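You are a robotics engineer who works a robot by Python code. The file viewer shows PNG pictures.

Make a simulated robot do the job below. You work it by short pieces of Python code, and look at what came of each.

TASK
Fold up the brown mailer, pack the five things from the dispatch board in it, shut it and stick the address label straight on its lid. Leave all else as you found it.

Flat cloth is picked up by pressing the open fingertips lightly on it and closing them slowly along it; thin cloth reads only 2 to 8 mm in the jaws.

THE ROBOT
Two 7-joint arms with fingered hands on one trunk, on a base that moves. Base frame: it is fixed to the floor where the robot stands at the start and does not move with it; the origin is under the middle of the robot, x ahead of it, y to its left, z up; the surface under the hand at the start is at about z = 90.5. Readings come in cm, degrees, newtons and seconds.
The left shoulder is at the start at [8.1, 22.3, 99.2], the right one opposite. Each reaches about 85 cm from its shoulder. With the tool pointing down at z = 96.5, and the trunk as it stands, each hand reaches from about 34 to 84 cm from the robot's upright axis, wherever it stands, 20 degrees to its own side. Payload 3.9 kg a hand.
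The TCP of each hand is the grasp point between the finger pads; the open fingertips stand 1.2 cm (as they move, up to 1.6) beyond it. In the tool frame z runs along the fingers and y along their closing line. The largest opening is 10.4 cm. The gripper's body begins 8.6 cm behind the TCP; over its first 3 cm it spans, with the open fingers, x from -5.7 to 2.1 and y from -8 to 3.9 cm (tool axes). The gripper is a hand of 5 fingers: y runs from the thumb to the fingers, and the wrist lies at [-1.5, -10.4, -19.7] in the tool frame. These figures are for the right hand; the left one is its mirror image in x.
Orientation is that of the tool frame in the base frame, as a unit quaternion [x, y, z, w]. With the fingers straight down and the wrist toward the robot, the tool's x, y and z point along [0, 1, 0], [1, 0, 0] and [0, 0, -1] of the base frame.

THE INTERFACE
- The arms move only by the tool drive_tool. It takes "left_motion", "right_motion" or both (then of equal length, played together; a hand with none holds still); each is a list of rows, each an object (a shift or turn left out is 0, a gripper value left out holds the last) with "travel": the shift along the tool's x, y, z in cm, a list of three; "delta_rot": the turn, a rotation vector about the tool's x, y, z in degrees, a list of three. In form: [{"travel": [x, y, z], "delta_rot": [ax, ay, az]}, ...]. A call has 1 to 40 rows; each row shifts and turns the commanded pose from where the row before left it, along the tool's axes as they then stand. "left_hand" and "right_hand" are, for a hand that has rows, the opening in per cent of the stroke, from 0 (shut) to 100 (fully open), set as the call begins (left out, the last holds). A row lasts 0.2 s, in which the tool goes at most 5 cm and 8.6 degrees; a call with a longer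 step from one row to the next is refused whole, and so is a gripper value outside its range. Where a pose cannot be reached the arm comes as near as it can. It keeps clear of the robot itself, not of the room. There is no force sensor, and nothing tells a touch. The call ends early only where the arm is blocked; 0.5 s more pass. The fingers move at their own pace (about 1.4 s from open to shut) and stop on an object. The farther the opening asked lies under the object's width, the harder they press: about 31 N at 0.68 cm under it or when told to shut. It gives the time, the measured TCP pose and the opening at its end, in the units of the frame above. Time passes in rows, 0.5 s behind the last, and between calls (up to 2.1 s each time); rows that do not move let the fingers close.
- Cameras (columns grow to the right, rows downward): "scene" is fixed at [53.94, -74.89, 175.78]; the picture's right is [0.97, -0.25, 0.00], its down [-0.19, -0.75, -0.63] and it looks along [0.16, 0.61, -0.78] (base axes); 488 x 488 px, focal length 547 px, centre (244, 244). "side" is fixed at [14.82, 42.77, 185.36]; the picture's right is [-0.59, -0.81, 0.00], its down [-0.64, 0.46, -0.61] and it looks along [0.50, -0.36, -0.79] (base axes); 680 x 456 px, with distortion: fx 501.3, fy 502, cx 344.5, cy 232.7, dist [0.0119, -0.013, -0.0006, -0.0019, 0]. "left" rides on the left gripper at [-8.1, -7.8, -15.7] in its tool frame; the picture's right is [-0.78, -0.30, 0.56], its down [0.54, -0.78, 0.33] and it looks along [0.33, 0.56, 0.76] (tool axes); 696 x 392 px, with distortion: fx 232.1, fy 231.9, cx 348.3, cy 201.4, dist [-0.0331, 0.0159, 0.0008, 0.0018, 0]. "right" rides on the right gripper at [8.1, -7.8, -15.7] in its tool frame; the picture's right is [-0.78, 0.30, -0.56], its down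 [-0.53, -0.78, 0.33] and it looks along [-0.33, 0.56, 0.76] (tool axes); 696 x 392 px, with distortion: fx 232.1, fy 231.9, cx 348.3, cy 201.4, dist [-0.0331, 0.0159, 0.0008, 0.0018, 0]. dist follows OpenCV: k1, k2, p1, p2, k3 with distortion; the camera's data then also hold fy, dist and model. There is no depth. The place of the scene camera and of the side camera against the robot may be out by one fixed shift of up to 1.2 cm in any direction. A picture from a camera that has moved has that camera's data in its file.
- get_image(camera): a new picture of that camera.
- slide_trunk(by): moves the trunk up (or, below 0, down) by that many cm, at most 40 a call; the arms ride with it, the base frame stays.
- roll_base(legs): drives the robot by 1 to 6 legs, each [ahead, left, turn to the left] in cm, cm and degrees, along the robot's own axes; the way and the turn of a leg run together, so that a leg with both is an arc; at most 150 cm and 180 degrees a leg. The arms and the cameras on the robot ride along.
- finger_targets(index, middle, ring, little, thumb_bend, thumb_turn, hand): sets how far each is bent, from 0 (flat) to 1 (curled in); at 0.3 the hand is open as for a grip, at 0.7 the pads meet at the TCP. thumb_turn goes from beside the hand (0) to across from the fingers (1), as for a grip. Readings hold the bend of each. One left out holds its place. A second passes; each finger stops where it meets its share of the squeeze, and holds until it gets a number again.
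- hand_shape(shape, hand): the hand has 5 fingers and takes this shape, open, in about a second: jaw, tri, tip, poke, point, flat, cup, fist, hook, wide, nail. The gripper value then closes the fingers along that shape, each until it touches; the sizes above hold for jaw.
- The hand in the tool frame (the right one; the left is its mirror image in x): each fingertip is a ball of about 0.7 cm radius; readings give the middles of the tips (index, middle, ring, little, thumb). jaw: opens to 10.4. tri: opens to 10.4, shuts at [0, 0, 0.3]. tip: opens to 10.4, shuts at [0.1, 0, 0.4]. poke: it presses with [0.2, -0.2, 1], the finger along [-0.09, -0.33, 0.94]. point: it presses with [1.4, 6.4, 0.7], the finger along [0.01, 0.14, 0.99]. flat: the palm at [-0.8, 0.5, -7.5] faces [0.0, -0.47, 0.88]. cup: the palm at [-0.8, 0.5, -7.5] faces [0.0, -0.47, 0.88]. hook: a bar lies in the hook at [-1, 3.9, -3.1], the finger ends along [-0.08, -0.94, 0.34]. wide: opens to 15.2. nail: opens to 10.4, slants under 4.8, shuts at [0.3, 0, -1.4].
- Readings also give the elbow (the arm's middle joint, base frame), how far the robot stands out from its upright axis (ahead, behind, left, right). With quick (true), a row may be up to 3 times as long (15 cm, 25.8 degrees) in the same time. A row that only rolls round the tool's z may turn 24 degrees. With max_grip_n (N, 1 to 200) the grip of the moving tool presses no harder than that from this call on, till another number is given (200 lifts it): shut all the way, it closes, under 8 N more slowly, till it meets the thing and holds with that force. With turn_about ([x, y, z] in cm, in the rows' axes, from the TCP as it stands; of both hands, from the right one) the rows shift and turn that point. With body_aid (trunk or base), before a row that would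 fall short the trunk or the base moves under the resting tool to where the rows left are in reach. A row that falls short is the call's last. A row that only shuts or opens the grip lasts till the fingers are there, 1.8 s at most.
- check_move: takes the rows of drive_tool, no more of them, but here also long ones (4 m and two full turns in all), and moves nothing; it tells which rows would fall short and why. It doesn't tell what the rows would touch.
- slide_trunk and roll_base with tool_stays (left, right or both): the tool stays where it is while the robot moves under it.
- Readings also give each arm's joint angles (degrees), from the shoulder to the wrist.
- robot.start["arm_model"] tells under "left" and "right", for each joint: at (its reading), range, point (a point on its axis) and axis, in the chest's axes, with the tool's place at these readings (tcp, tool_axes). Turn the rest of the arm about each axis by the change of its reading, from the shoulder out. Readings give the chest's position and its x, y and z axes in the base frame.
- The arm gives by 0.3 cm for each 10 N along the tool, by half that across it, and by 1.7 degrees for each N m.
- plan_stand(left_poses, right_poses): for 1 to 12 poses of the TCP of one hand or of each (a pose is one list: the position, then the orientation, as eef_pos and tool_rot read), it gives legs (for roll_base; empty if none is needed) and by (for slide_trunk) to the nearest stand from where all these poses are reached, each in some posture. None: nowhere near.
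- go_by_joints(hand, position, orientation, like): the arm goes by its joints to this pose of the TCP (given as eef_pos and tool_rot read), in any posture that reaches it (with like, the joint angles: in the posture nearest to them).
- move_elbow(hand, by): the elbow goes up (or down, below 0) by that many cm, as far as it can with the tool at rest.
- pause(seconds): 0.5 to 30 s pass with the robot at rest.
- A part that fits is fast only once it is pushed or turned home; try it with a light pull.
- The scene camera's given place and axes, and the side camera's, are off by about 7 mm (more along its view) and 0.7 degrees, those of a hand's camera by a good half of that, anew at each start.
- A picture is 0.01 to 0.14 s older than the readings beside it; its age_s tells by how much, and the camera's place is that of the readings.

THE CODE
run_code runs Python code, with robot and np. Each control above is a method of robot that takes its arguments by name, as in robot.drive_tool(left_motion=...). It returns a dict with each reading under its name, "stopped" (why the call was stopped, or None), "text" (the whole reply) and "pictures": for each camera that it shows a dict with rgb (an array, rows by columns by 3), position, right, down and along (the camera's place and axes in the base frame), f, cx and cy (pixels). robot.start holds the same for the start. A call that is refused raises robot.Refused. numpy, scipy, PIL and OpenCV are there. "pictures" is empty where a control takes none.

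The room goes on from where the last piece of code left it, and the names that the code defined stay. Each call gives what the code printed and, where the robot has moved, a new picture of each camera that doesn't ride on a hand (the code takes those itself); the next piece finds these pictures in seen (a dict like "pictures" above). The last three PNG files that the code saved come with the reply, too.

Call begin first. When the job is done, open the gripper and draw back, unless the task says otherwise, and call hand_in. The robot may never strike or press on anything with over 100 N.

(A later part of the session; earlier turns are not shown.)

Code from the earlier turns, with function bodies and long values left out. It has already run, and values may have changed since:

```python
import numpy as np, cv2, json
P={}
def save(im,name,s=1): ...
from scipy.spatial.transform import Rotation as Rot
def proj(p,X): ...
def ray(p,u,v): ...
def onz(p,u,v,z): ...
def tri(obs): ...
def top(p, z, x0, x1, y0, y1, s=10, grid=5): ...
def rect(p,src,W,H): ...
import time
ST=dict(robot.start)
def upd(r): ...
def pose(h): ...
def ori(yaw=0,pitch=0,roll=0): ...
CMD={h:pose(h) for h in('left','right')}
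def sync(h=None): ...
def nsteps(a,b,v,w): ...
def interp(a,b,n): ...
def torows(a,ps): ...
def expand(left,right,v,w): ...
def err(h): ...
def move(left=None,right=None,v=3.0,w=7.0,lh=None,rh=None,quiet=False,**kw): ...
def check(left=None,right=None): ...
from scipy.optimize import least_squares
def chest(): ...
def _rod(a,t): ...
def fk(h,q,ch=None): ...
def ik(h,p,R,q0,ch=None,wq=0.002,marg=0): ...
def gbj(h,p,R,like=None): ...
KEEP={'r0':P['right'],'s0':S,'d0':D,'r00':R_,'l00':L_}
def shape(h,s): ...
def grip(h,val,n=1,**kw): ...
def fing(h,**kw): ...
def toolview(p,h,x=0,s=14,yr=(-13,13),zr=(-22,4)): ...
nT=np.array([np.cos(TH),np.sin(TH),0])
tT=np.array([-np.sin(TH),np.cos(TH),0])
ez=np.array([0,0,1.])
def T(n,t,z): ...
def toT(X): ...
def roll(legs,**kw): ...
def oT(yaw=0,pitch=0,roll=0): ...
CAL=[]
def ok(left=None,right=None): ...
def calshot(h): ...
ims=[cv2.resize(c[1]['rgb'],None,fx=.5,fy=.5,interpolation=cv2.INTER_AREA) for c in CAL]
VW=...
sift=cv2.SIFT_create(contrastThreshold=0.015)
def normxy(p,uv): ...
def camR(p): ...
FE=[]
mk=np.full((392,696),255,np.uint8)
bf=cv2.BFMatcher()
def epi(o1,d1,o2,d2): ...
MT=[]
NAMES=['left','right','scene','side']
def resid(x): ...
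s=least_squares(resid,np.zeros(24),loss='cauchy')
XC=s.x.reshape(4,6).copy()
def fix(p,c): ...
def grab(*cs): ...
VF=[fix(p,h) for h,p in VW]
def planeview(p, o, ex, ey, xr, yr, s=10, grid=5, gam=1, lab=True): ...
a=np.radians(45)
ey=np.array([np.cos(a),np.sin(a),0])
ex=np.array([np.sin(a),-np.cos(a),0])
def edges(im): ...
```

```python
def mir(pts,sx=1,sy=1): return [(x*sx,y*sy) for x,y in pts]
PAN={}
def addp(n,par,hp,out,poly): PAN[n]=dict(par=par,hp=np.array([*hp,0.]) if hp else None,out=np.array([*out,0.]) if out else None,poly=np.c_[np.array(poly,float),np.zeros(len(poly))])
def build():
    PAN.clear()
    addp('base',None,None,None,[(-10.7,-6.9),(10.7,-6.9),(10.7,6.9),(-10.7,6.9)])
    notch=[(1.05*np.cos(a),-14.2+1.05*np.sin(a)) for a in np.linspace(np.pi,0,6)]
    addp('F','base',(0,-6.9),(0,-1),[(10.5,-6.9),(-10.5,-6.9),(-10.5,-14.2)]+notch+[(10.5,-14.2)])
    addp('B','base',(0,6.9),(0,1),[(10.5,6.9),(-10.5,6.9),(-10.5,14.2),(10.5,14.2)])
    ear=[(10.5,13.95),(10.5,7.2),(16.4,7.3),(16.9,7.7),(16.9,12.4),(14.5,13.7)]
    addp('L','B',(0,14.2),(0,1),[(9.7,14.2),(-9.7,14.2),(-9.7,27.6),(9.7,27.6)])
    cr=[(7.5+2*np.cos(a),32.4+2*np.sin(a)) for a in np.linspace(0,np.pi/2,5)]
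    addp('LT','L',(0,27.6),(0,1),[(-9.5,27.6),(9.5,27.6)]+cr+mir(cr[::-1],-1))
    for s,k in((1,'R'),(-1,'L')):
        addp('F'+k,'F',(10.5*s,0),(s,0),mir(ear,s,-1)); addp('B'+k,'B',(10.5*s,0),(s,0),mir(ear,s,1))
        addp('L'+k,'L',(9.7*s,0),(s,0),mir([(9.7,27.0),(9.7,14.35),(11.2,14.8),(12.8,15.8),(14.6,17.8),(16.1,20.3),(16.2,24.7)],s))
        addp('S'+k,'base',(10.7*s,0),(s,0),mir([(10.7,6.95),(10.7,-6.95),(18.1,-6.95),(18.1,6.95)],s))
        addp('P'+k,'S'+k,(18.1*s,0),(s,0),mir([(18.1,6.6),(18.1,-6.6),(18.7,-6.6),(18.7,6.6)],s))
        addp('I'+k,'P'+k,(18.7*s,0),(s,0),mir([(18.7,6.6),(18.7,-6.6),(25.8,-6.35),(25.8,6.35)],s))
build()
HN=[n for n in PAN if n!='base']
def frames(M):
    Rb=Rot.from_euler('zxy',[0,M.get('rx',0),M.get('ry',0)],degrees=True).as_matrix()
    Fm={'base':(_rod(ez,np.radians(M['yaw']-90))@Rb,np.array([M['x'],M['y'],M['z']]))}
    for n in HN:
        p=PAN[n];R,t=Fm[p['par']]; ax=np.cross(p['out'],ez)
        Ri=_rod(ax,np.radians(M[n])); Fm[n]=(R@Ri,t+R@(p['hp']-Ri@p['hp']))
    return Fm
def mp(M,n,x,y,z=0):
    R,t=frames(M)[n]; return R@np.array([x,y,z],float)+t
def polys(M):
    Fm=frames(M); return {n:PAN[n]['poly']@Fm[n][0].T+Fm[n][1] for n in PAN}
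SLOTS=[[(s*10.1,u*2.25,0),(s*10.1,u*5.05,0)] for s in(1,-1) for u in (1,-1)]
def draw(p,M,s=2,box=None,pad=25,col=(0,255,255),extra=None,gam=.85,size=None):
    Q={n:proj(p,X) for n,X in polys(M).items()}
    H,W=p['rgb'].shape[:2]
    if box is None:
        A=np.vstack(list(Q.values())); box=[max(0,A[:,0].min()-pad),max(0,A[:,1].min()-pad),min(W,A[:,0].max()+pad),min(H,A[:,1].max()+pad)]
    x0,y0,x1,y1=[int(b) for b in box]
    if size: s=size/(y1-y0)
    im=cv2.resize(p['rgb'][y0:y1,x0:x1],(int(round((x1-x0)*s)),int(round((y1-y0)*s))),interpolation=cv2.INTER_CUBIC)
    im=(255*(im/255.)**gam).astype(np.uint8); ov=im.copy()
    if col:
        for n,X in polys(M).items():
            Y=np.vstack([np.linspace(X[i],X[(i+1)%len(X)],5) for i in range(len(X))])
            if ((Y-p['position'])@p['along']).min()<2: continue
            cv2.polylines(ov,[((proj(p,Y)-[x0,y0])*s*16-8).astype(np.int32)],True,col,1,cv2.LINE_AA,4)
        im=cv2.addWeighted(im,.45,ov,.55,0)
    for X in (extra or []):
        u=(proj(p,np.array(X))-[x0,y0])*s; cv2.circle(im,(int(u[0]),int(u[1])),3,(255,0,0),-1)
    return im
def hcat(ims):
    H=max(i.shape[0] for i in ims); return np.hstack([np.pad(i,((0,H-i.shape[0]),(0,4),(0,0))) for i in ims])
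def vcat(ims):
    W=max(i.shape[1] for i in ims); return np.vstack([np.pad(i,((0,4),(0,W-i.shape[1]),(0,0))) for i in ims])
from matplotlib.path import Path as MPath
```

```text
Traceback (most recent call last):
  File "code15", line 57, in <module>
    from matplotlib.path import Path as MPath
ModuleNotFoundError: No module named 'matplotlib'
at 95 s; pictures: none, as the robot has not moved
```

```python
def inpoly(q,poly):
    x,y=q[:,0][:,None],q[:,1][:,None]; a=poly[:,:2]; b=np.roll(a,-1,0)
    c=((a[:,1]>y)!=(b[:,1]>y))&(x<(b[:,0]-a[:,0])*(y-a[:,1])/(b[:,1]-a[:,1]+1e-12)+a[:,0])
    return c.sum(1)%2==1
def mksamples():
    out={}
    for n,p in PAN.items():
        X=p['poly'];c=X.mean(0);pts=[];nr=[];kind=[]
        hs=[(q['hp'],q['out'],m) for m,q in PAN.items() if q['par']==n]+([(p['hp'],p['out'],n)] if p['par'] else [])
        for i in range(len(X)):
            a,b=X[i],X[(i+1)%len(X)];L=np.linalg.norm(b-a);d=(b-a)/L;nn=np.cross(d,ez)
            if inpoly(((a+b)/2+nn*.05)[None],X)[0]: nn=-nn
            hk=[m for hp,o,m in hs if abs((a-hp)@o)<.01 and abs((b-hp)@o)<.01]
            if hk and hk[0]!=n: continue
            k=max(1,int(L/.7))
            for t in (np.arange(k)+.5)/k: pts.append(a+(b-a)*t);nr.append(nn);kind.append(1 if hk else 0)
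        out[n]=(np.array(pts).reshape(-1,3),np.array(nr).reshape(-1,3),np.array(kind))
    return out
SM=mksamples()
def cardmask(f):
    r,g,b=f[...,0]+1.,f[...,1]+1.,f[...,2]+1.
    return (g/r<.89)&(g/r>.6)&(b/g<.85)&(r>60)
def samp(im,uv):
    return cv2.remap(im,(uv[...,0]-.5).astype(np.float32),(uv[...,1]-.5).astype(np.float32),cv2.INTER_LINEAR)
def occluded(Fm,o,X,skip):
    occ=np.zeros(len(X),bool)
    for m,(R,t) in Fm.items():
        if m==skip: continue
        a=(o-t)@R; b=(X-t)@R; s=a[2]/(a[2]-b[:,2]+1e-9)
        q=a+(b-a)*s[:,None]
        occ|=(s>0)&((1-s)*np.linalg.norm(b-a,axis=1)>.35)&inpoly(q,PAN[m]['poly'])
    return occ
def findedges(M,p,rng):
    Fm=frames(M); f=p['rgb'].astype(np.float32);H,W=f.shape[:2];o=p['position'];res=[]
    ks=np.arange(-rng-1.5,rng+1.51,.5)
    for n,(pts,nr,kind) in SM.items():
        if not len(pts): continue
        R,t=Fm[n];X=pts@R.T+t;N=nr@R.T;Tg=np.cross(N,R[:,2])
        u=proj(p,X);un=proj(p,X+.1*N)-u;ut=proj(p,X+.1*Tg)-u;ut/=np.linalg.norm(ut,axis=1)[:,None]+1e-9
        nn=np.c_[-ut[:,1],ut[:,0]];nn*=np.sign((nn*un).sum(1))[:,None]
        g=((X-o)@p['along']>3)&(u[:,0]>5)&(u[:,0]<W-5)&(u[:,1]>5)&(u[:,1]<H-5)&~occluded(Fm,o,X,n)
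        if n!='base' and abs(M[n])<25: g&=kind==0
        if not g.any(): continue
        u,nn,ut,lp=u[g],nn[g],ut[g],pts[g]
        pr=sum(samp(f,u[:,None]+ks[None,:,None]*nn[:,None]+j*ut[:,None]) for j in(-1,0,1))/3
        a,b=pr[:,:-4],pr[:,4:];kk=ks[2:-2]
        ca=a/(a.sum(-1,keepdims=True)+30);cb=b/(b.sum(-1,keepdims=True)+30)
        e=np.abs(np.log((a.sum(-1)+40)/(b.sum(-1)+40)))*.6+np.abs((ca[...,0]-ca[...,1])-(cb[...,0]-cb[...,1]))*6
        e=np.minimum(e,.3)+.2*e
        e=e*(cardmask(a)|cardmask(b))*np.exp(-.5*(kk/(rng*.9))**2)
        i=e.argmax(1);w=e.max(1);g2=w>.07
        if g2.any(): res.append((n,lp[g2],u[g2]+kk[i[g2]][:,None]*nn[g2],nn[g2],np.minimum(1,w[g2]/.25)))
    return res
def fit(M,views,keys,rngs=(6,4,3,2),sig=None,verbose=True):
    M=dict(M);M0=dict(M)
    sg=np.array([(sig or {}).get(k,{'x':1,'y':1,'z':.3,'yaw':4,'rx':2,'ry':2}.get(k,10)) for k in keys])
    for rng in rngs:
        E=[(p,findedges(M,p,rng)) for p in views]
        def f(x):
            MM=dict(M);MM.update(zip(keys,x));Fm=frames(MM);r=[]
            for p,es in E:
                if not es: continue
                X=np.vstack([lp@Fm[n][0].T+Fm[n][1] for n,lp,_,_,_ in es])
                r.append(((proj(p,X)-np.vstack([e[2] for e in es]))*np.vstack([e[3] for e in es])).sum(1)*np.concatenate([e[4] for e in es]))
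            return np.concatenate(r+[(x-np.array([M0.get(k,0) for k in keys]))/sg])
        s=least_squares(f,[M.get(k,0) for k in keys],loss='cauchy',f_scale=max(.7,rng/4),max_nfev=12); M.update(zip(keys,[float(v) for v in s.x]))
    if verbose: print('fit',len(s.fun),round(float(np.median(np.abs(s.fun))),2),{k:round(M[k],2 if k in 'xyz' else 1) for k in keys})
    return M
M=dict(x=66.3+1.0*ex[0],y=26+1.0*ex[1],z=90.7,yaw=44.3,**{n:0. for n in HN})
ALL=['x','y','z','yaw']+[n for n in HN if n[0]!='P']
t0=time.time();M=fit(M,[VF[k] for k in(0,1,2,3,5,9,10,11,12,20,21)],ALL);print(time.time()-t0)
save(hcat([draw(VF[k],M,size=600) for k in (11,20)]),'t1.png')
```

```text
fit 3344 0.11 {'x': 66.92, 'y': 25.13, 'z': 90.9, 'yaw': 44.2, 'F': -4.5, 'B': 0.1, 'L': 0.1, 'LT': -1.2, 'FR': 1.8, 'BR': 0.5, 'LR': -0.3, 'SR': -0.6, 'IR': 1.8, 'FL': 0.3, 'BL': -0.6, 'LL': -2.1, 'SL': -1.0, 'IL': 2.7}
4.127593994140625
at 95 s; pictures: t1.png
```

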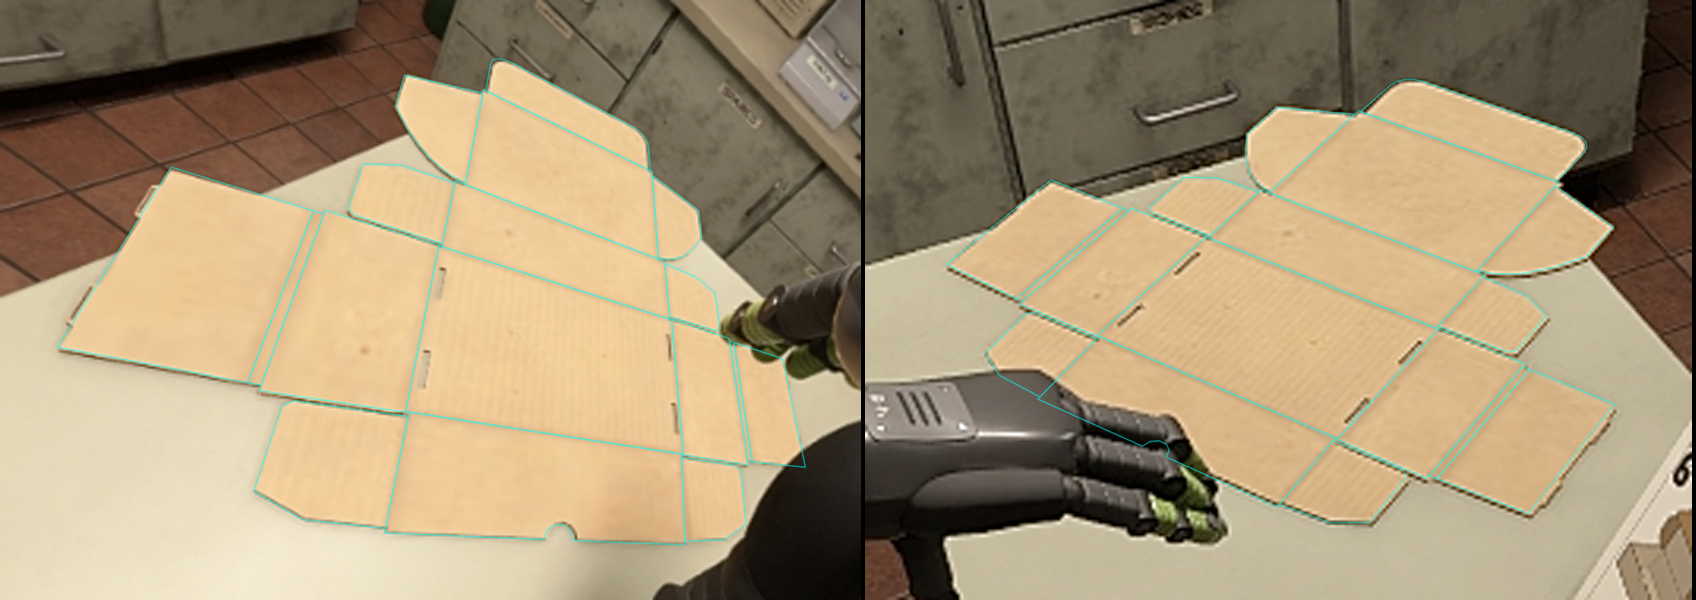

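```python
for n in HN: M[n]=0.
M=fit(M,[VF[k] for k in(0,1,2,3,5,9,10,11,12,20,21)],['x','y','z','yaw','rx','ry'],rngs=(3,2))
M['rx']=M['ry']=0
def tips(h):
    p,R=pose(h); return p+R.apply(np.array(ST[h+'_fingertips']))
c=np.array([M['x'],M['y'],0])
assert ok(left=[(T(58,25,115),oT(0,5)),(c+[0,0,96],oT(0)),(c+[0,0,91.5],oT(0)),(T(48,24,91.5),oT(-32))])
move(left=[(T(58,25,115),oT(0,5)),(c+[0,0,96],oT(0))])
move(left=(c+[0,0,92.6],oT(0)),v=1)
def probe(h,d,n,step=.15):
    for i in range(n):
        move(**{h:(CMD[h][0]+np.array(d)*step,None)},quiet=True)
        print(np.round(CMD[h][0],2),*err(h),'tips z',np.round(tips(h)[:,2],2),np.round(np.array(ST[h+'_fingertips'])[[0,1,4],1:].ravel(),2))
probe('left',[0,0,-1],7)
```

```text
fit 3333 0.04 {'x': 66.9, 'y': 25.13, 'z': 90.88, 'yaw': 44.1, 'rx': -0.0, 'ry': -0.1}
left [66.89 25.44 96.36] err [-0.01  0.31  0.36] 0.4 w 10.38 q [ 88   9 -78  56  52 -71  50]
left [66.96 25.55 93.05] err [0.06 0.42 0.45] 0.3 w 10.38 q [ 84   9 -79  56  50 -68  51]
[66.9  25.13 92.45] [-0.19  0.34  0.37] 0.3 tips z [92.55 92.43 92.74 94.7  92.57] [ 5.85  0.29  5.88  0.42 -5.83  0.22]
[66.9  25.13 92.3 ] [-0.08  0.3   0.24] 0.3 tips z [92.27 92.14 92.46 94.42 92.3 ] [ 5.85  0.29  5.88  0.42 -5.83  0.22]
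[66.9  25.13 92.15] [-0.04  0.17  0.45] 0.3 tips z [92.33 92.2  92.52 94.48 92.36] [ 5.85  0.29  5.88  0.42 -5.83  0.22]
[66.9  25.13 92.  ] [-0.14  0.17  0.34] 0.4 tips z [92.08 91.95 92.26 94.22 92.09] [ 5.85  0.29  5.88  0.42 -5.83  0.22]
[66.9  25.13 91.85] [-0.17  0.21  0.31] 0.3 tips z [91.89 91.76 92.07 94.02 91.92] [ 5.85  0.29  5.88  0.42 -5.83  0.22]
[66.9  25.13 91.7 ] [-0.1   0.17  0.24] 0.3 tips z [91.67 91.54 91.85 93.8  91.7 ] [ 5.85  0.29  5.88  0.42 -5.83  0.22]
[66.9  25.13 91.55] [0.05 0.24 0.37] 0.3 tips z [91.66 91.53 91.84 93.8  91.67] [ 5.85  0.29  5.88  0.42 -5.83  0.22]
at 108 s; pictures: scene, side
```

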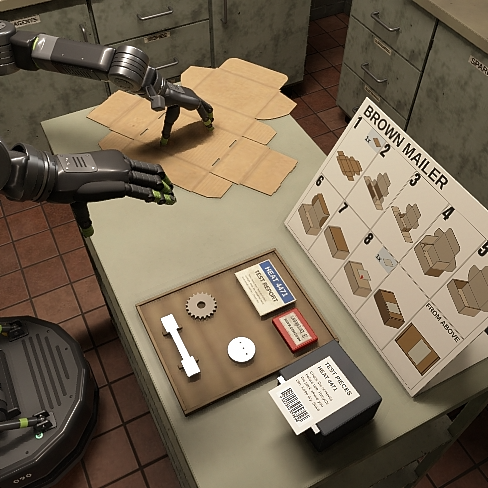

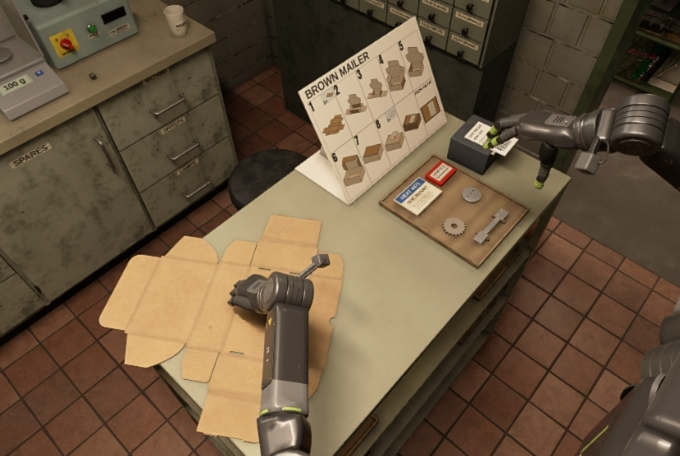

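```python
probe('left',[0,0,-1],4)
print(ST['left_bend'],ST['left_fingertips'])
```

```text
[66.9  25.13 91.4 ] [0.07 0.26 0.48] 0.5 tips z [91.64 91.61 91.83 93.79 91.61] [ 5.85  0.29  6.07  0.33 -5.83  0.22]
[66.9  25.13 91.25] [0.06 0.34 0.45] 0.9 tips z [91.5  91.47 91.68 93.64 91.39] [ 5.85  0.29  5.86  0.32 -5.83  0.22]
[66.9  25.13 91.1 ] [0.06 0.34 0.59] 0.9 tips z [91.49 91.46 91.67 93.63 91.38] [ 5.85  0.29  5.86  0.32 -5.83  0.22]
[66.9  25.13 90.95] [0.04 0.35 0.74] 1.2 tips z [91.52 91.38 91.7  93.66 91.35] [ 5.85  0.29  5.91  0.43 -5.83  0.22]
[0.3, 0.3, 0.3, 0.3, 0.3, 0.97] [[-0.61, 5.85, 0.29], [1.12, 5.91, 0.43], [2.8, 5.97, 0.11], [4.26, 5.69, -1.85], [0.01, -5.83, 0.22]]
at 111 s; pictures: scene, side
```

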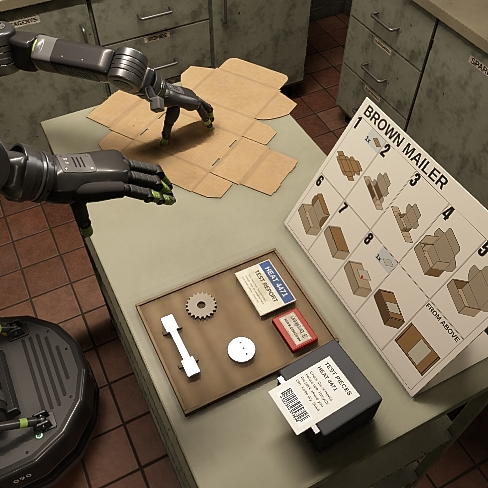

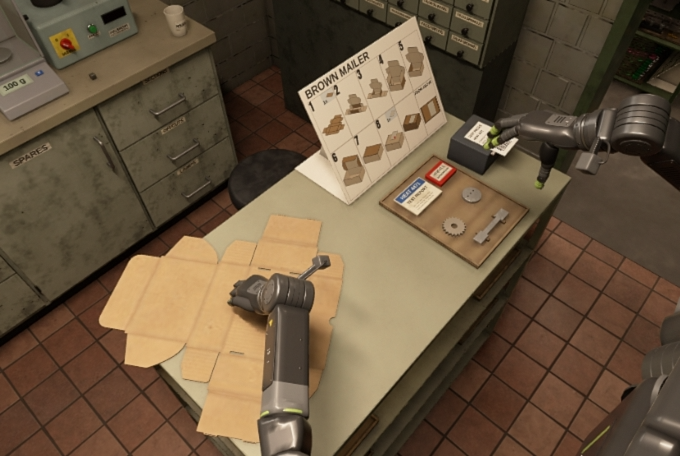

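```python
ZC=90.8
move(left=(CMD['left'][0]+[0,0,.1],None),quiet=True)
move(left=(T(52,20,91.05),oT(-31.7)),v=1.2,w=2)
move(left=(CMD['left'][0]+[0,0,12],None))
grab('scene','side','left')
M['x'],M['y']=T(52,20,0)[:2];M['yaw']=12.4;M['z']=ZC
def tabview(p,z=90.6,nr=(25,100),tr=(-30,50),s=9): return planeview(p,T(0,0,z),-tT,nT,(-tr[1],-tr[0]),nr,s)
M=fit(M,[P['scene'],P['side'],P['left']],['x','y','yaw'],rngs=(12,8,4,2))
print(toT([M['x'],M['y'],0]))
save(hcat([tabview(P['scene']),tabview(P['side'])]),'t1.png')
```

```text
left [46.56 30.85 91.97] err [0.07 0.15 0.92] 1.3 w 9.83 q [ 78  49 -80 112  59 -60  35]
left [ 46.5   31.02 103.34] err [0.01 0.32 0.29] 0.3 w 9.88 q [ 91  48 -74 110  75 -72  32]
fit 168 0.49 {'x': 46.5, 'y': 28.43, 'yaw': 13.0}
[51.52286636 17.78173393  0.        ]
at 120 s; pictures: scene, side, t1.png
```

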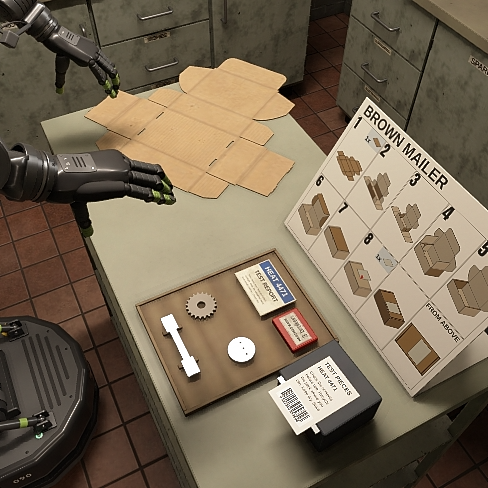

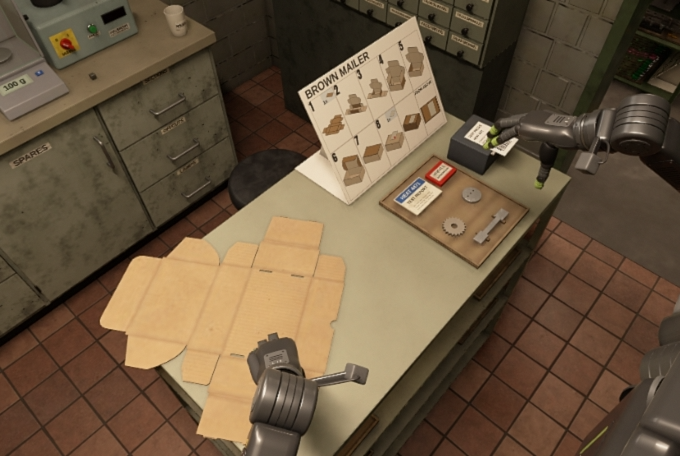

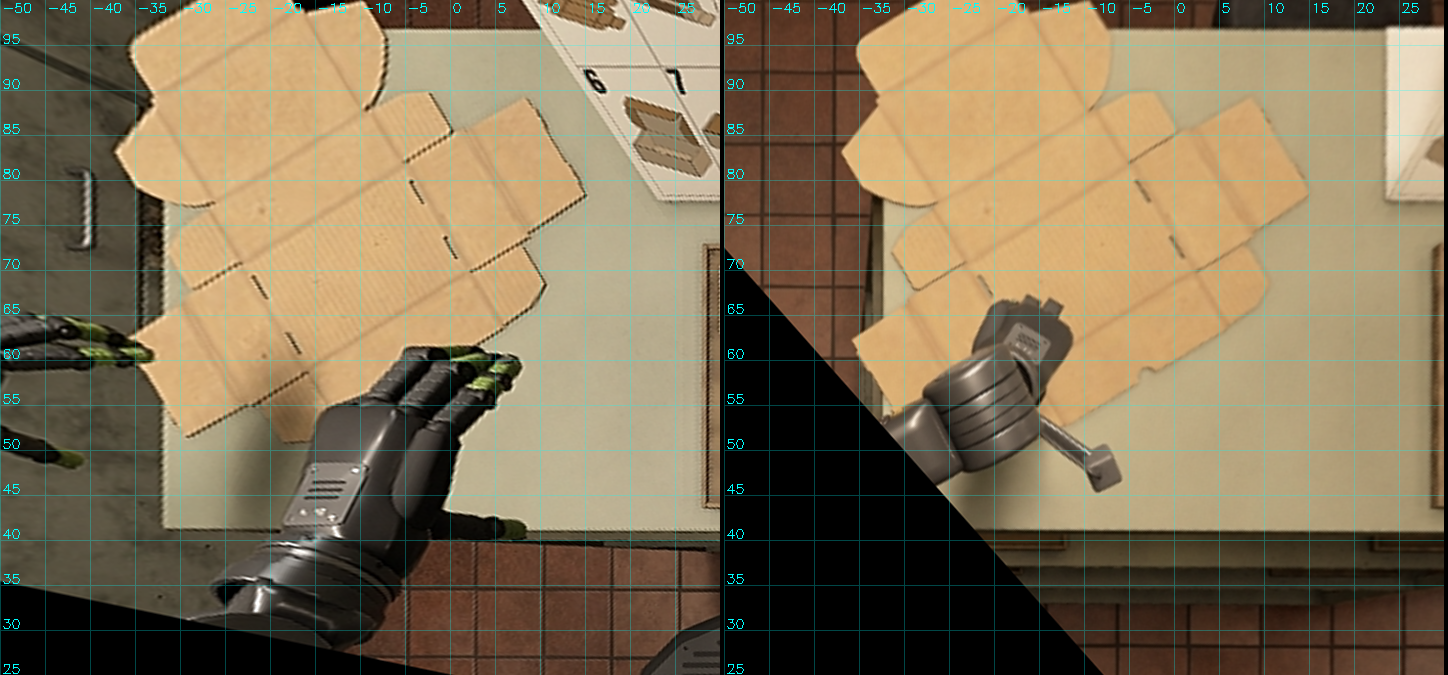

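```python
M.update(x=66.5,y=24.8,yaw=42.5)
M=fit(M,[P['scene'],P['side']],['x','y','yaw'],rngs=(10,6,4,2)); print(toT([M['x'],M['y'],0]))
move(left=(T(52,20,108),oT(-10,10)),quiet=True)
shape('left','flat'); print(ST['left_fingertips'],ST['left_bend'])
def tipat(h,X,R,i=None,off=None):
    if off is None:
        f=np.array(ST[h+'_fingertips']); off=f[i].reshape(-1,3).mean(0)
    return (np.array(X,float)-R.apply(off),R)
R=oT(-5,13)
c=np.array([M['x'],M['y'],0])
move(left=tipat('left',c+[0,0,96],R,[0,1,2]))
print(np.round(tips('left'),2))
```

```text
fit 626 0.06 {'x': 66.36, 'y': 25.22, 'yaw': 43.6}
[70.2315865  10.38094363  0.        ]
[[-1.08, 9.33, -2.04], [1.0, 10.17, -1.53], [3.16, 9.52, -2.03], [5.29, 7.14, -2.99], [-4.81, 5.11, -4.53]] [0.01, 0.04, 0.03, 0.07, 0.21, 0.15]
left [57.43 23.15 92.12] err [-0.14  0.11  0.11] 0.4 w 0.01 q [ 81  25 -87  98  31 -72  75]
[[66.11 23.14 96.24]
 [67.12 25.44 96.51]
 [65.86 27.48 96.65]
 [62.94 29.37 96.87]
 [62.32 19.56 97.89]]
at 127 s; pictures: scene, side
```

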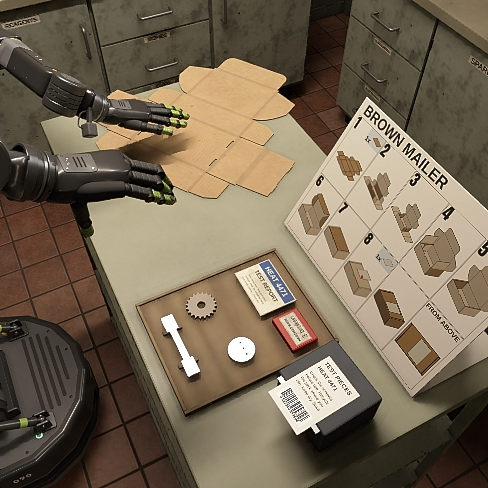

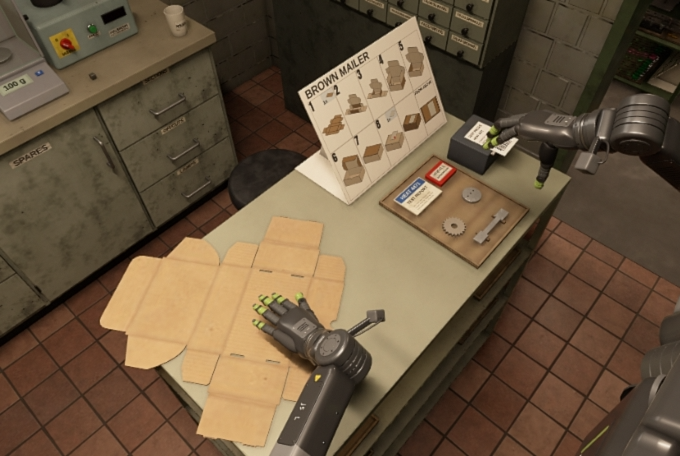

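```python
R=oT(-5,13,-3)
move(left=tipat('left',c+[0,0,92.2],R,[0,1,2]),v=1.5)
probe('left',[0,0,-1],4,.3)
print(ST['left_bend'])
move(left=(CMD['left'][0]-5*nT,None),v=.7)
print(np.round(tips('left')[:,2],2))
grab('scene','side','left')
M1=fit(M,[P['scene'],P['side']],['x','y','yaw'],rngs=(10,6,4,2))
M2=dict(M);M2['x']-=5*nT[0];M2['y']-=5*nT[1]
M2=fit(M2,[P['scene'],P['side']],['x','y','yaw'],rngs=(10,6,4,2))
```

```text
left [57.36 23.09 88.2 ] err [-0.06  0.23  0.24] 0.2 w 0.01 q [ 76  26 -87  96  27 -67  77]
[57.42 22.86 87.66] [-0.13  0.26  0.32] 0.2 tips z [92.13 92.28 92.3  92.41 93.95] [ 9.33 -2.04 10.64 -2.    5.61 -4.62]
[57.42 22.86 87.36] [-0.06  0.26  0.15] 0.2 tips z [91.66 91.81 91.83 91.94 93.48] [ 9.33 -2.04 10.64 -2.    5.61 -4.62]
[57.42 22.86 87.06] [-0.03  0.01  0.37] 0.2 tips z [91.58 91.73 91.75 91.86 93.4 ] [ 9.33 -2.04 10.64 -2.    5.61 -4.62]
[57.42 22.86 86.76] [-0.14  0.09  0.39] 0.4 tips z [91.52 91.47 91.51 91.62 93.12] [ 9.42 -2.23 10.66 -1.99  5.61 -4.62]
[0.0, 0.0, 0.0, 0.04, 0.32, 0.0]
left [52.27 22.08 87.1 ] err [-0.27  0.3   0.34] 0.4 w 0.01 q [ 73  29 -88 107  22 -73  83]
[91.89 91.46 91.46 91.93 93.07]
fit 615 0.06 {'x': 66.33, 'y': 25.22, 'yaw': 43.6}
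fit 143 0.58 {'x': 60.46, 'y': 24.8, 'yaw': 36.1}
at 136 s; pictures: scene, side
```

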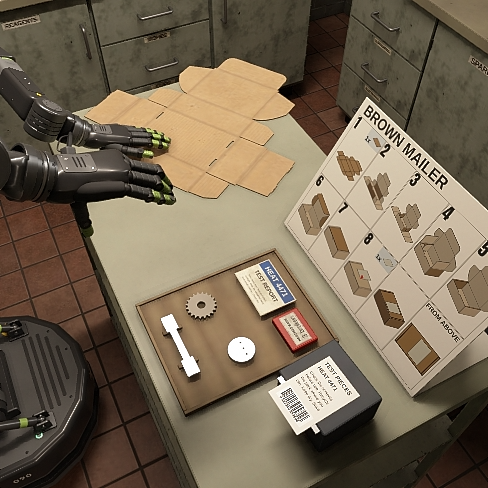

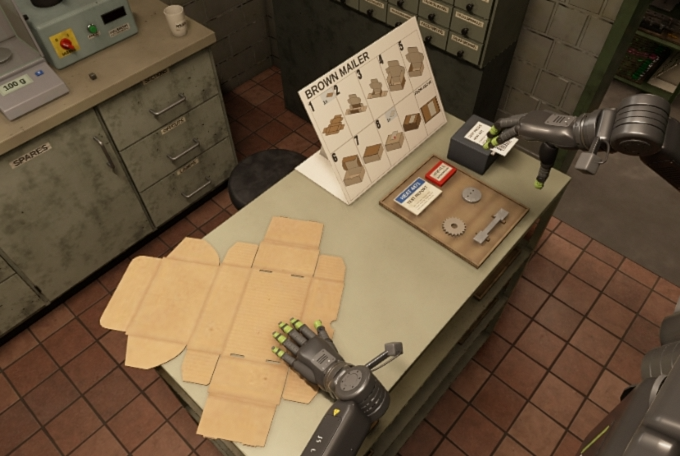

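```python
move(left=[(CMD['left'][0]+[0,0,2],None),(CMD['left'][0]+[0,0,2]+6*nT,None),(CMD['left'][0]+6*nT,None)],v=1.5)
probe('left',[0,0,-1],3,.3)
print(ST['left_bend'])
move(left=(CMD['left'][0]-4*nT,None),v=.5)
print(np.round(tips('left')[:,2],2))
grab('scene','side','left')
M1=fit(M,[P['scene'],P['side']],['x','y','yaw'],rngs=(10,6,4,2))
M2=dict(M);M2['x']-=4*nT[0];M2['y']-=4*nT[1]
M2=fit(M2,[P['scene'],P['side']],['x','y','yaw'],rngs=(10,6,4,2))
save(P['left']['rgb'],'t1.png',1.5)
```

```text
left [58.42 23.32 87.1 ] err [0.02 0.25 0.34] 0.3 w 0.01 q [ 75  25 -88  93  26 -65  77]
[58.4  23.07 86.46] [-0.2   0.25  0.47] 0.6 tips z [91.68 91.44 91.56 91.78 92.94] [ 9.6  -2.51 10.71 -2.12  5.61 -4.62]
[58.4  23.07 86.16] [-0.17  0.29  0.52] 0.8 tips z [91.47 91.21 91.23 91.57 92.7 ] [ 9.6  -2.51 10.63 -2.1   5.61 -4.62]
[58.4  23.07 85.86] [0.05 0.3  0.81] 1.5 tips z [91.55 91.34 91.25 91.72 92.73] [ 9.6  -2.51 10.7  -2.12  5.61 -4.62]
[0.0, 0.0, 0.0, 0.0, 0.32, 0.0]
left [54.41 22.54 86.65] err [-0.08  0.33  0.79] 1.7 w 0.01 q [ 73  28 -89 102  21 -70  82]
[91.66 91.05 91.17 91.93 92.73]
fit 616 0.03 {'x': 65.13, 'y': 25.0, 'yaw': 43.0}
fit 616 0.34 {'x': 65.11, 'y': 24.99, 'yaw': 43.0}
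at 145 s; pictures: scene, side, t1.png
```

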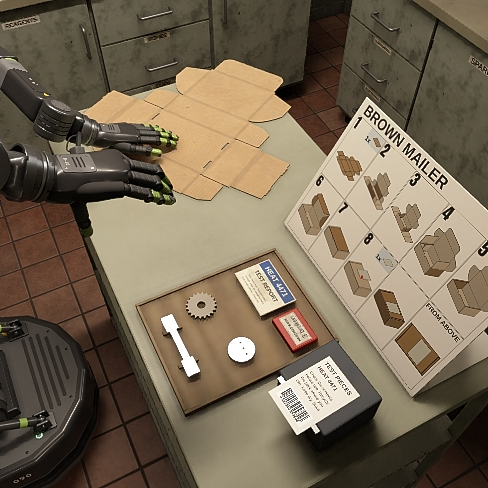

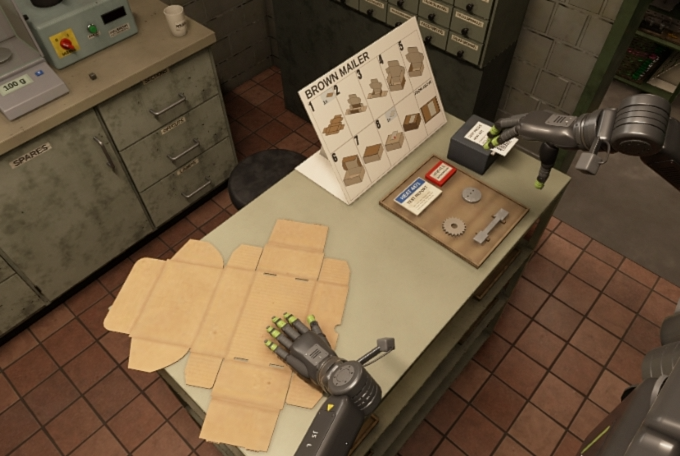

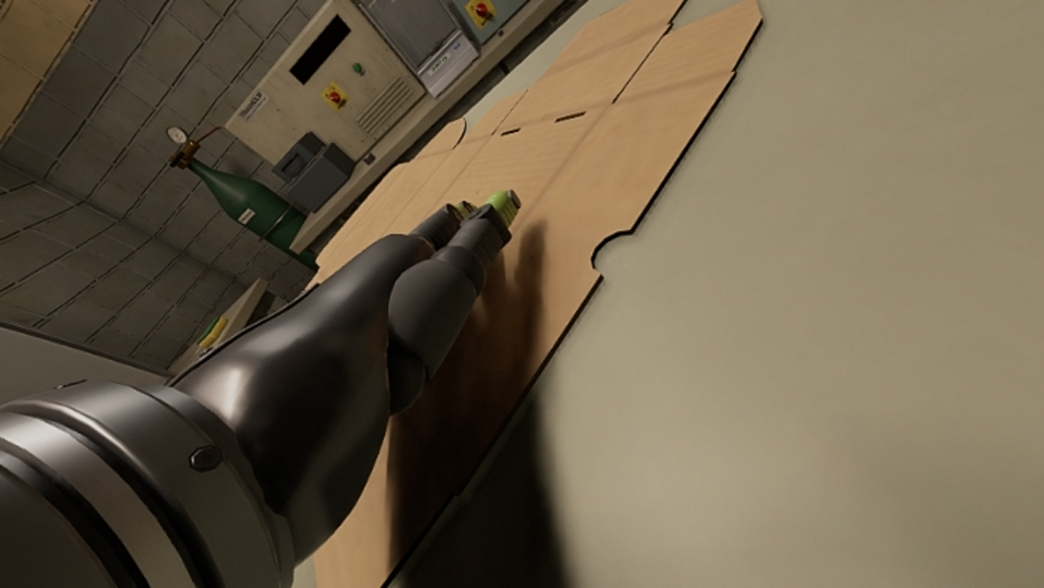

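```python
M=M1
def Mp(x,y,z=0): return mp(M,'base',x,y,z)
def oM(yaw=0,pitch=0,roll=0): return ori(M['yaw']+yaw,pitch,roll)
def toM(X):
    R,t=frames(M)['base']; return (np.asarray(X)-t)@R
def hold(s=1.0): upd(robot.pause(seconds=s))
move(left=(CMD['left'][0]+[0,0,14],None),quiet=True)
shape('left','jaw');grip('left',0);hold()
print(ST['left_fingertips'])
shape('right','nail');grip('right',42);hold()
print(ST['right_fingertips'],ST['right_bend'])
fing('right',index=1.0);hold(.5)
print(ST['right_fingertips'],ST['right_bend'])
RL=oM(-80,12);RR=oM(20,0)
L1=tipat('left',Mp(-3,2,5),RL,[0,1,2]);L2=tipat('left',Mp(-3,2,.7),RL,[0,1,2])
R1=tipat('right',Mp(4,-17,5),RR,4);R2=tipat('right',Mp(4,-16,.5),RR,4);R3=tipat('right',Mp(4,-4,5),RR,4)
print(ok(left=[L1,L2,L2],right=[R1,R2,R3]))
```

```text
[[-0.82, 0.32, 0.37], [1.23, 0.14, 0.26], [2.68, 0.33, -0.08], [4.33, 0.61, -1.17], [0.19, 0.16, 0.04]]
[[0.1, 2.86, -1.3], [-0.99, -0.33, -4.66], [-2.46, -0.71, -5.46], [-3.65, -0.87, -6.09], [0.08, -2.99, -1.52]] [0.63, 0.93, 0.95, 0.96, 0.41, 1.0]
[[0.57, -1.1, -5.08], [-0.99, -0.33, -4.66], [-2.46, -0.71, -5.46], [-3.65, -0.87, -6.09], [0.08, -2.99, -1.52]] [0.96, 0.93, 0.95, 0.96, 0.41, 1.0]
True
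at 161 s; pictures: scene, side
```

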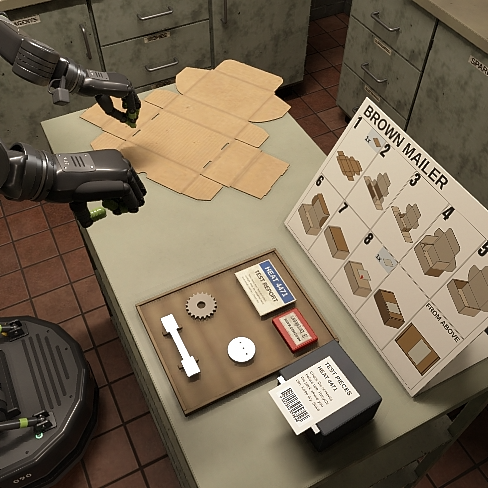

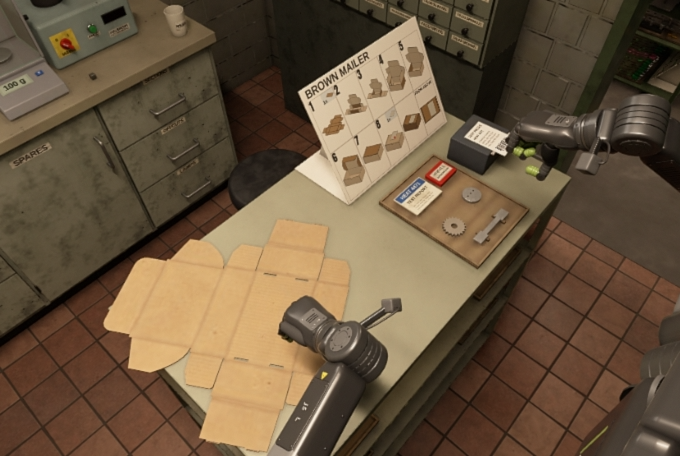

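```python
def trim(h,g=.8):
    p,R=pose(h); CMD[h]=(CMD[h][0]+g*(p-CMD[h][0]),CMD[h][1]*Rot.from_rotvec(g*(CMD[h][1].inv()*R).as_rotvec()))
up=lambda P_,d:(P_[0]+[0,0,d],P_[1])
move(left=up(L1,4),right=up(R1,6),quiet=True); trim('left');trim('right')
move(left=L1,right=R1); trim('left',.5);trim('right',.5)
move(left=up(L2,.5),right=up(R2,.8),v=1.5)
probe('left',[0,0,-1],4,.2)
probe('right',[0,0,-1],5,.2)
grab('left','right','scene','side')
save(hcat([P['left']['rgb'],P['right']['rgb']]),'t1.png',1.2)
```

```text
left [63.58 28.17 95.91] err [-0.15  0.1  -0.07] 0.1 w 0.0 q [ 82  28 -74  68  88 -48 -16]
right [56.85 13.01 94.34] err [ 0.01 -0.1   0.06] 0.3 w 3.47 q [ 85  34 -82  89  81 -57   5]
left [63.63 28.34 92.35] err [-0.1   0.27  0.17] 0.2 w 0.0 q [ 79  27 -76  66  89 -44 -18]
right [57.47 13.87 90.55] err [-0.11  0.07 -0.03] 0.4 w 3.47 q [ 82  32 -84  86  79 -53   4]
[63.73 28.07 91.98] [-0.15  0.01  0.15] 0.2 tips z [91.81 91.75 92.27 93.39 92.22] [ 0.35  0.4   0.26  0.44  0.22 -0.05]
[63.73 28.07 91.78] [-0.1  -0.04  0.13] 0.2 tips z [91.59 91.53 92.06 93.18 92.  ] [ 0.35  0.4   0.26  0.44  0.22 -0.05]
[63.73 28.07 91.58] [-0.13 -0.04  0.28] 0.2 tips z [91.54 91.65 92.02 93.14 91.95] [ 0.35  0.4   0.32  0.29  0.22 -0.05]
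[63.73 28.07 91.38] [-0.14 -0.15  0.52] 0.2 tips z [91.58 91.65 92.06 93.18 91.93] [0.2  0.37 0.3  0.32 0.37 0.05]
[57.58 13.8  90.38] [ 0.09 -0.05 -0.06] 0.4 tips z [96.13 94.98 95.78 96.41 91.86] [-0.45 -5.81 -0.33 -4.66 -2.99 -1.52]
[57.58 13.8  90.18] [ 0.2  -0.05  0.12] 0.4 tips z [96.11 94.96 95.76 96.39 91.84] [-0.45 -5.81 -0.33 -4.66 -2.99 -1.52]
[57.58 13.8  89.98] [ 0.2  -0.09  0.2 ] 0.4 tips z [95.99 94.84 95.64 96.27 91.72] [-0.45 -5.81 -0.33 -4.66 -2.99 -1.52]
[57.58 13.8  89.78] [0.18 0.01 0.06] 0.3 tips z [95.65 94.5  95.3  95.93 91.37] [-0.45 -5.81 -0.33 -4.66 -2.99 -1.52]
[57.58 13.8  89.58] [0.17 0.03 0.25] 0.4 tips z [95.64 94.49 95.29 95.92 91.37] [-0.45 -5.81 -0.33 -4.66 -2.99 -1.52]
at 176 s; pictures: scene, side, t1.png
```

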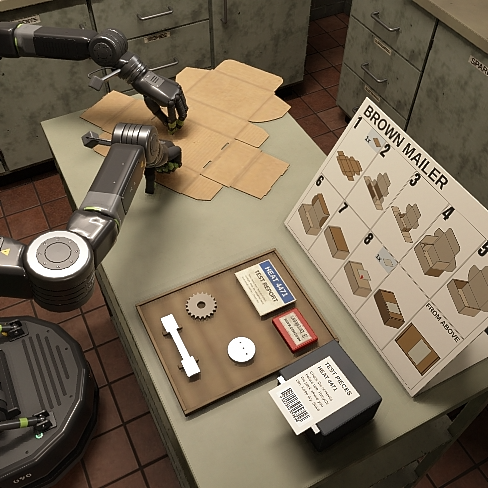

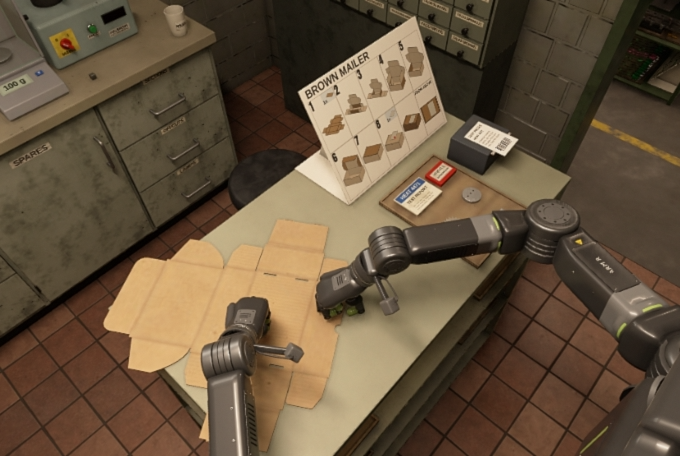

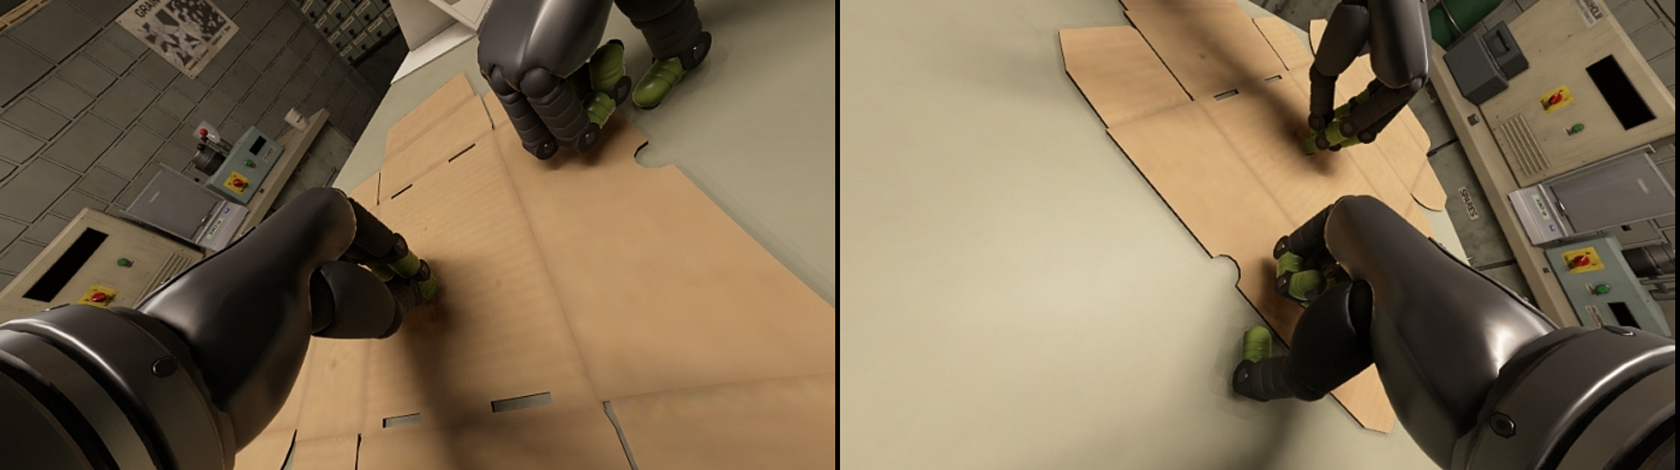

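```python
probe('right',[0,0,-1],2,.12)
def eY(): return Mp(0,1)-Mp(0,0)
def eX(): return Mp(1,0)-Mp(0,0)
ims=[]
for i in range(4):
    move(right=(CMD['right'][0]+eY()*.6,None),v=.3)
    print(np.round(toM(tips('right')[4]),2))
    p=grab('left')[0]; ims.append(draw(p,M,3,box=(470,0,640,170),col=None))
save(hcat(ims[1:]),'t1.png')
```

```text
[57.58 13.8  89.46] [0.21 0.04 0.36] 0.4 tips z [95.63 94.48 95.28 95.91 91.36] [-0.45 -5.81 -0.33 -4.66 -2.97 -1.52]
[57.58 13.8  89.34] [0.22 0.04 0.48] 0.4 tips z [95.63 94.48 95.28 95.91 91.36] [-0.45 -5.81 -0.33 -4.66 -2.97 -1.52]
right [58.21 14.27 89.82] err [0.19 0.07 0.48] 0.2 w 3.46 q [ 82  30 -84  83  79 -52   2]
[  3.98 -15.23   0.55]
right [58.51 14.6  89.78] err [ 0.06 -0.01  0.44] 0.2 w 3.49 q [ 82  30 -84  81  80 -52   1]
[  3.8  -14.86   0.45]
right [59.05 14.89 89.74] err [ 0.16 -0.13  0.4 ] 0.4 w 3.52 q [ 82  28 -83  79  80 -52   0]
[  4.16 -14.33   0.47]
right [59.3  15.11 89.89] err [-0.03 -0.32  0.55] 0.2 w 3.52 q [ 82  28 -83  78  80 -53   0]
[  4.19 -14.05   0.56]
at 183 s; pictures: scene, side, t1.png
```

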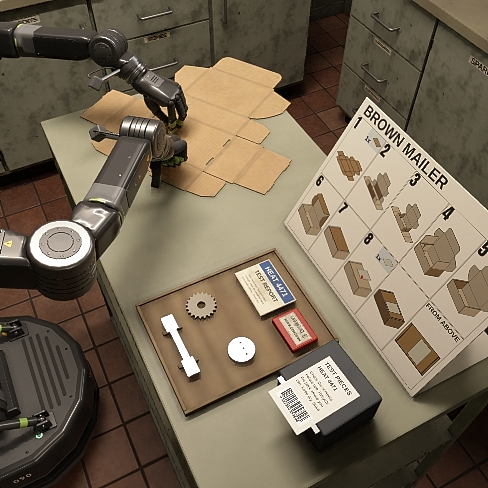

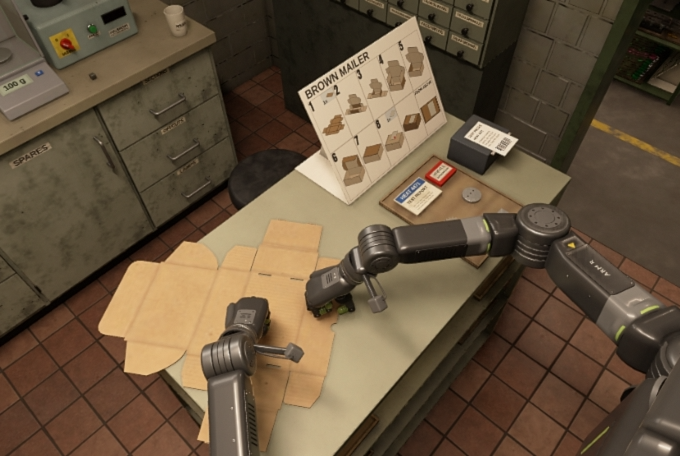

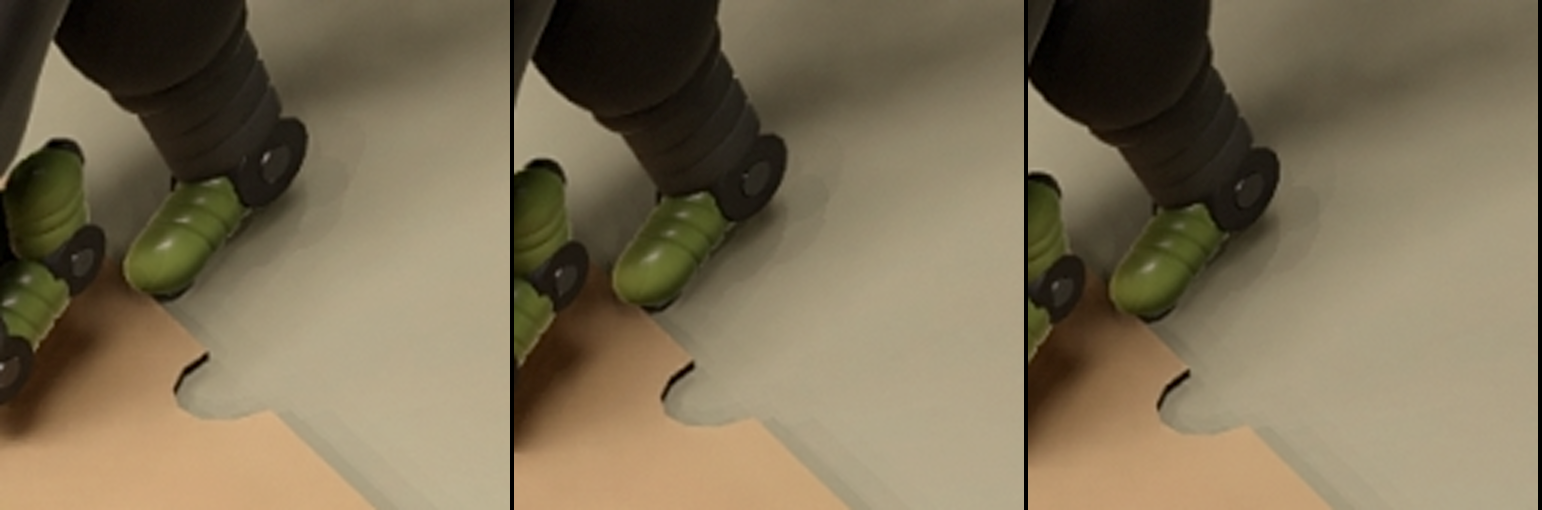

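```python
ims=[]
for dy,dz in [(.15,.5),(.4,.6),(.5,.8)]:
    move(right=(CMD['right'][0]+eY()*dy+ez*dz,None),v=.3)
    print(np.round(toM(tips('right')[4]),2))
    p=grab('left')[0]; ims.append(draw(p,M,3,box=(470,0,640,170),col=None))
save(hcat(ims),'t1.png')
```

```text
right [59.53 15.45 89.81] err [ 0.09 -0.08 -0.03] 0.3 w 3.58 q [ 82  27 -83  78  80 -53  -1]
[  4.1  -13.65   0.48]
right [59.82 15.6  90.44] err [ 0.09 -0.21  0.  ] 0.3 w 3.59 q [ 82  27 -83  77  81 -53  -1]
[  4.25 -13.19   1.12]
right [60.17 15.97 90.99] err [ 0.07 -0.18 -0.25] 0.3 w 3.64 q [ 83  26 -82  76  82 -54  -2]
[  4.22 -12.68   1.67]
at 188 s; pictures: scene, side, t1.png
```

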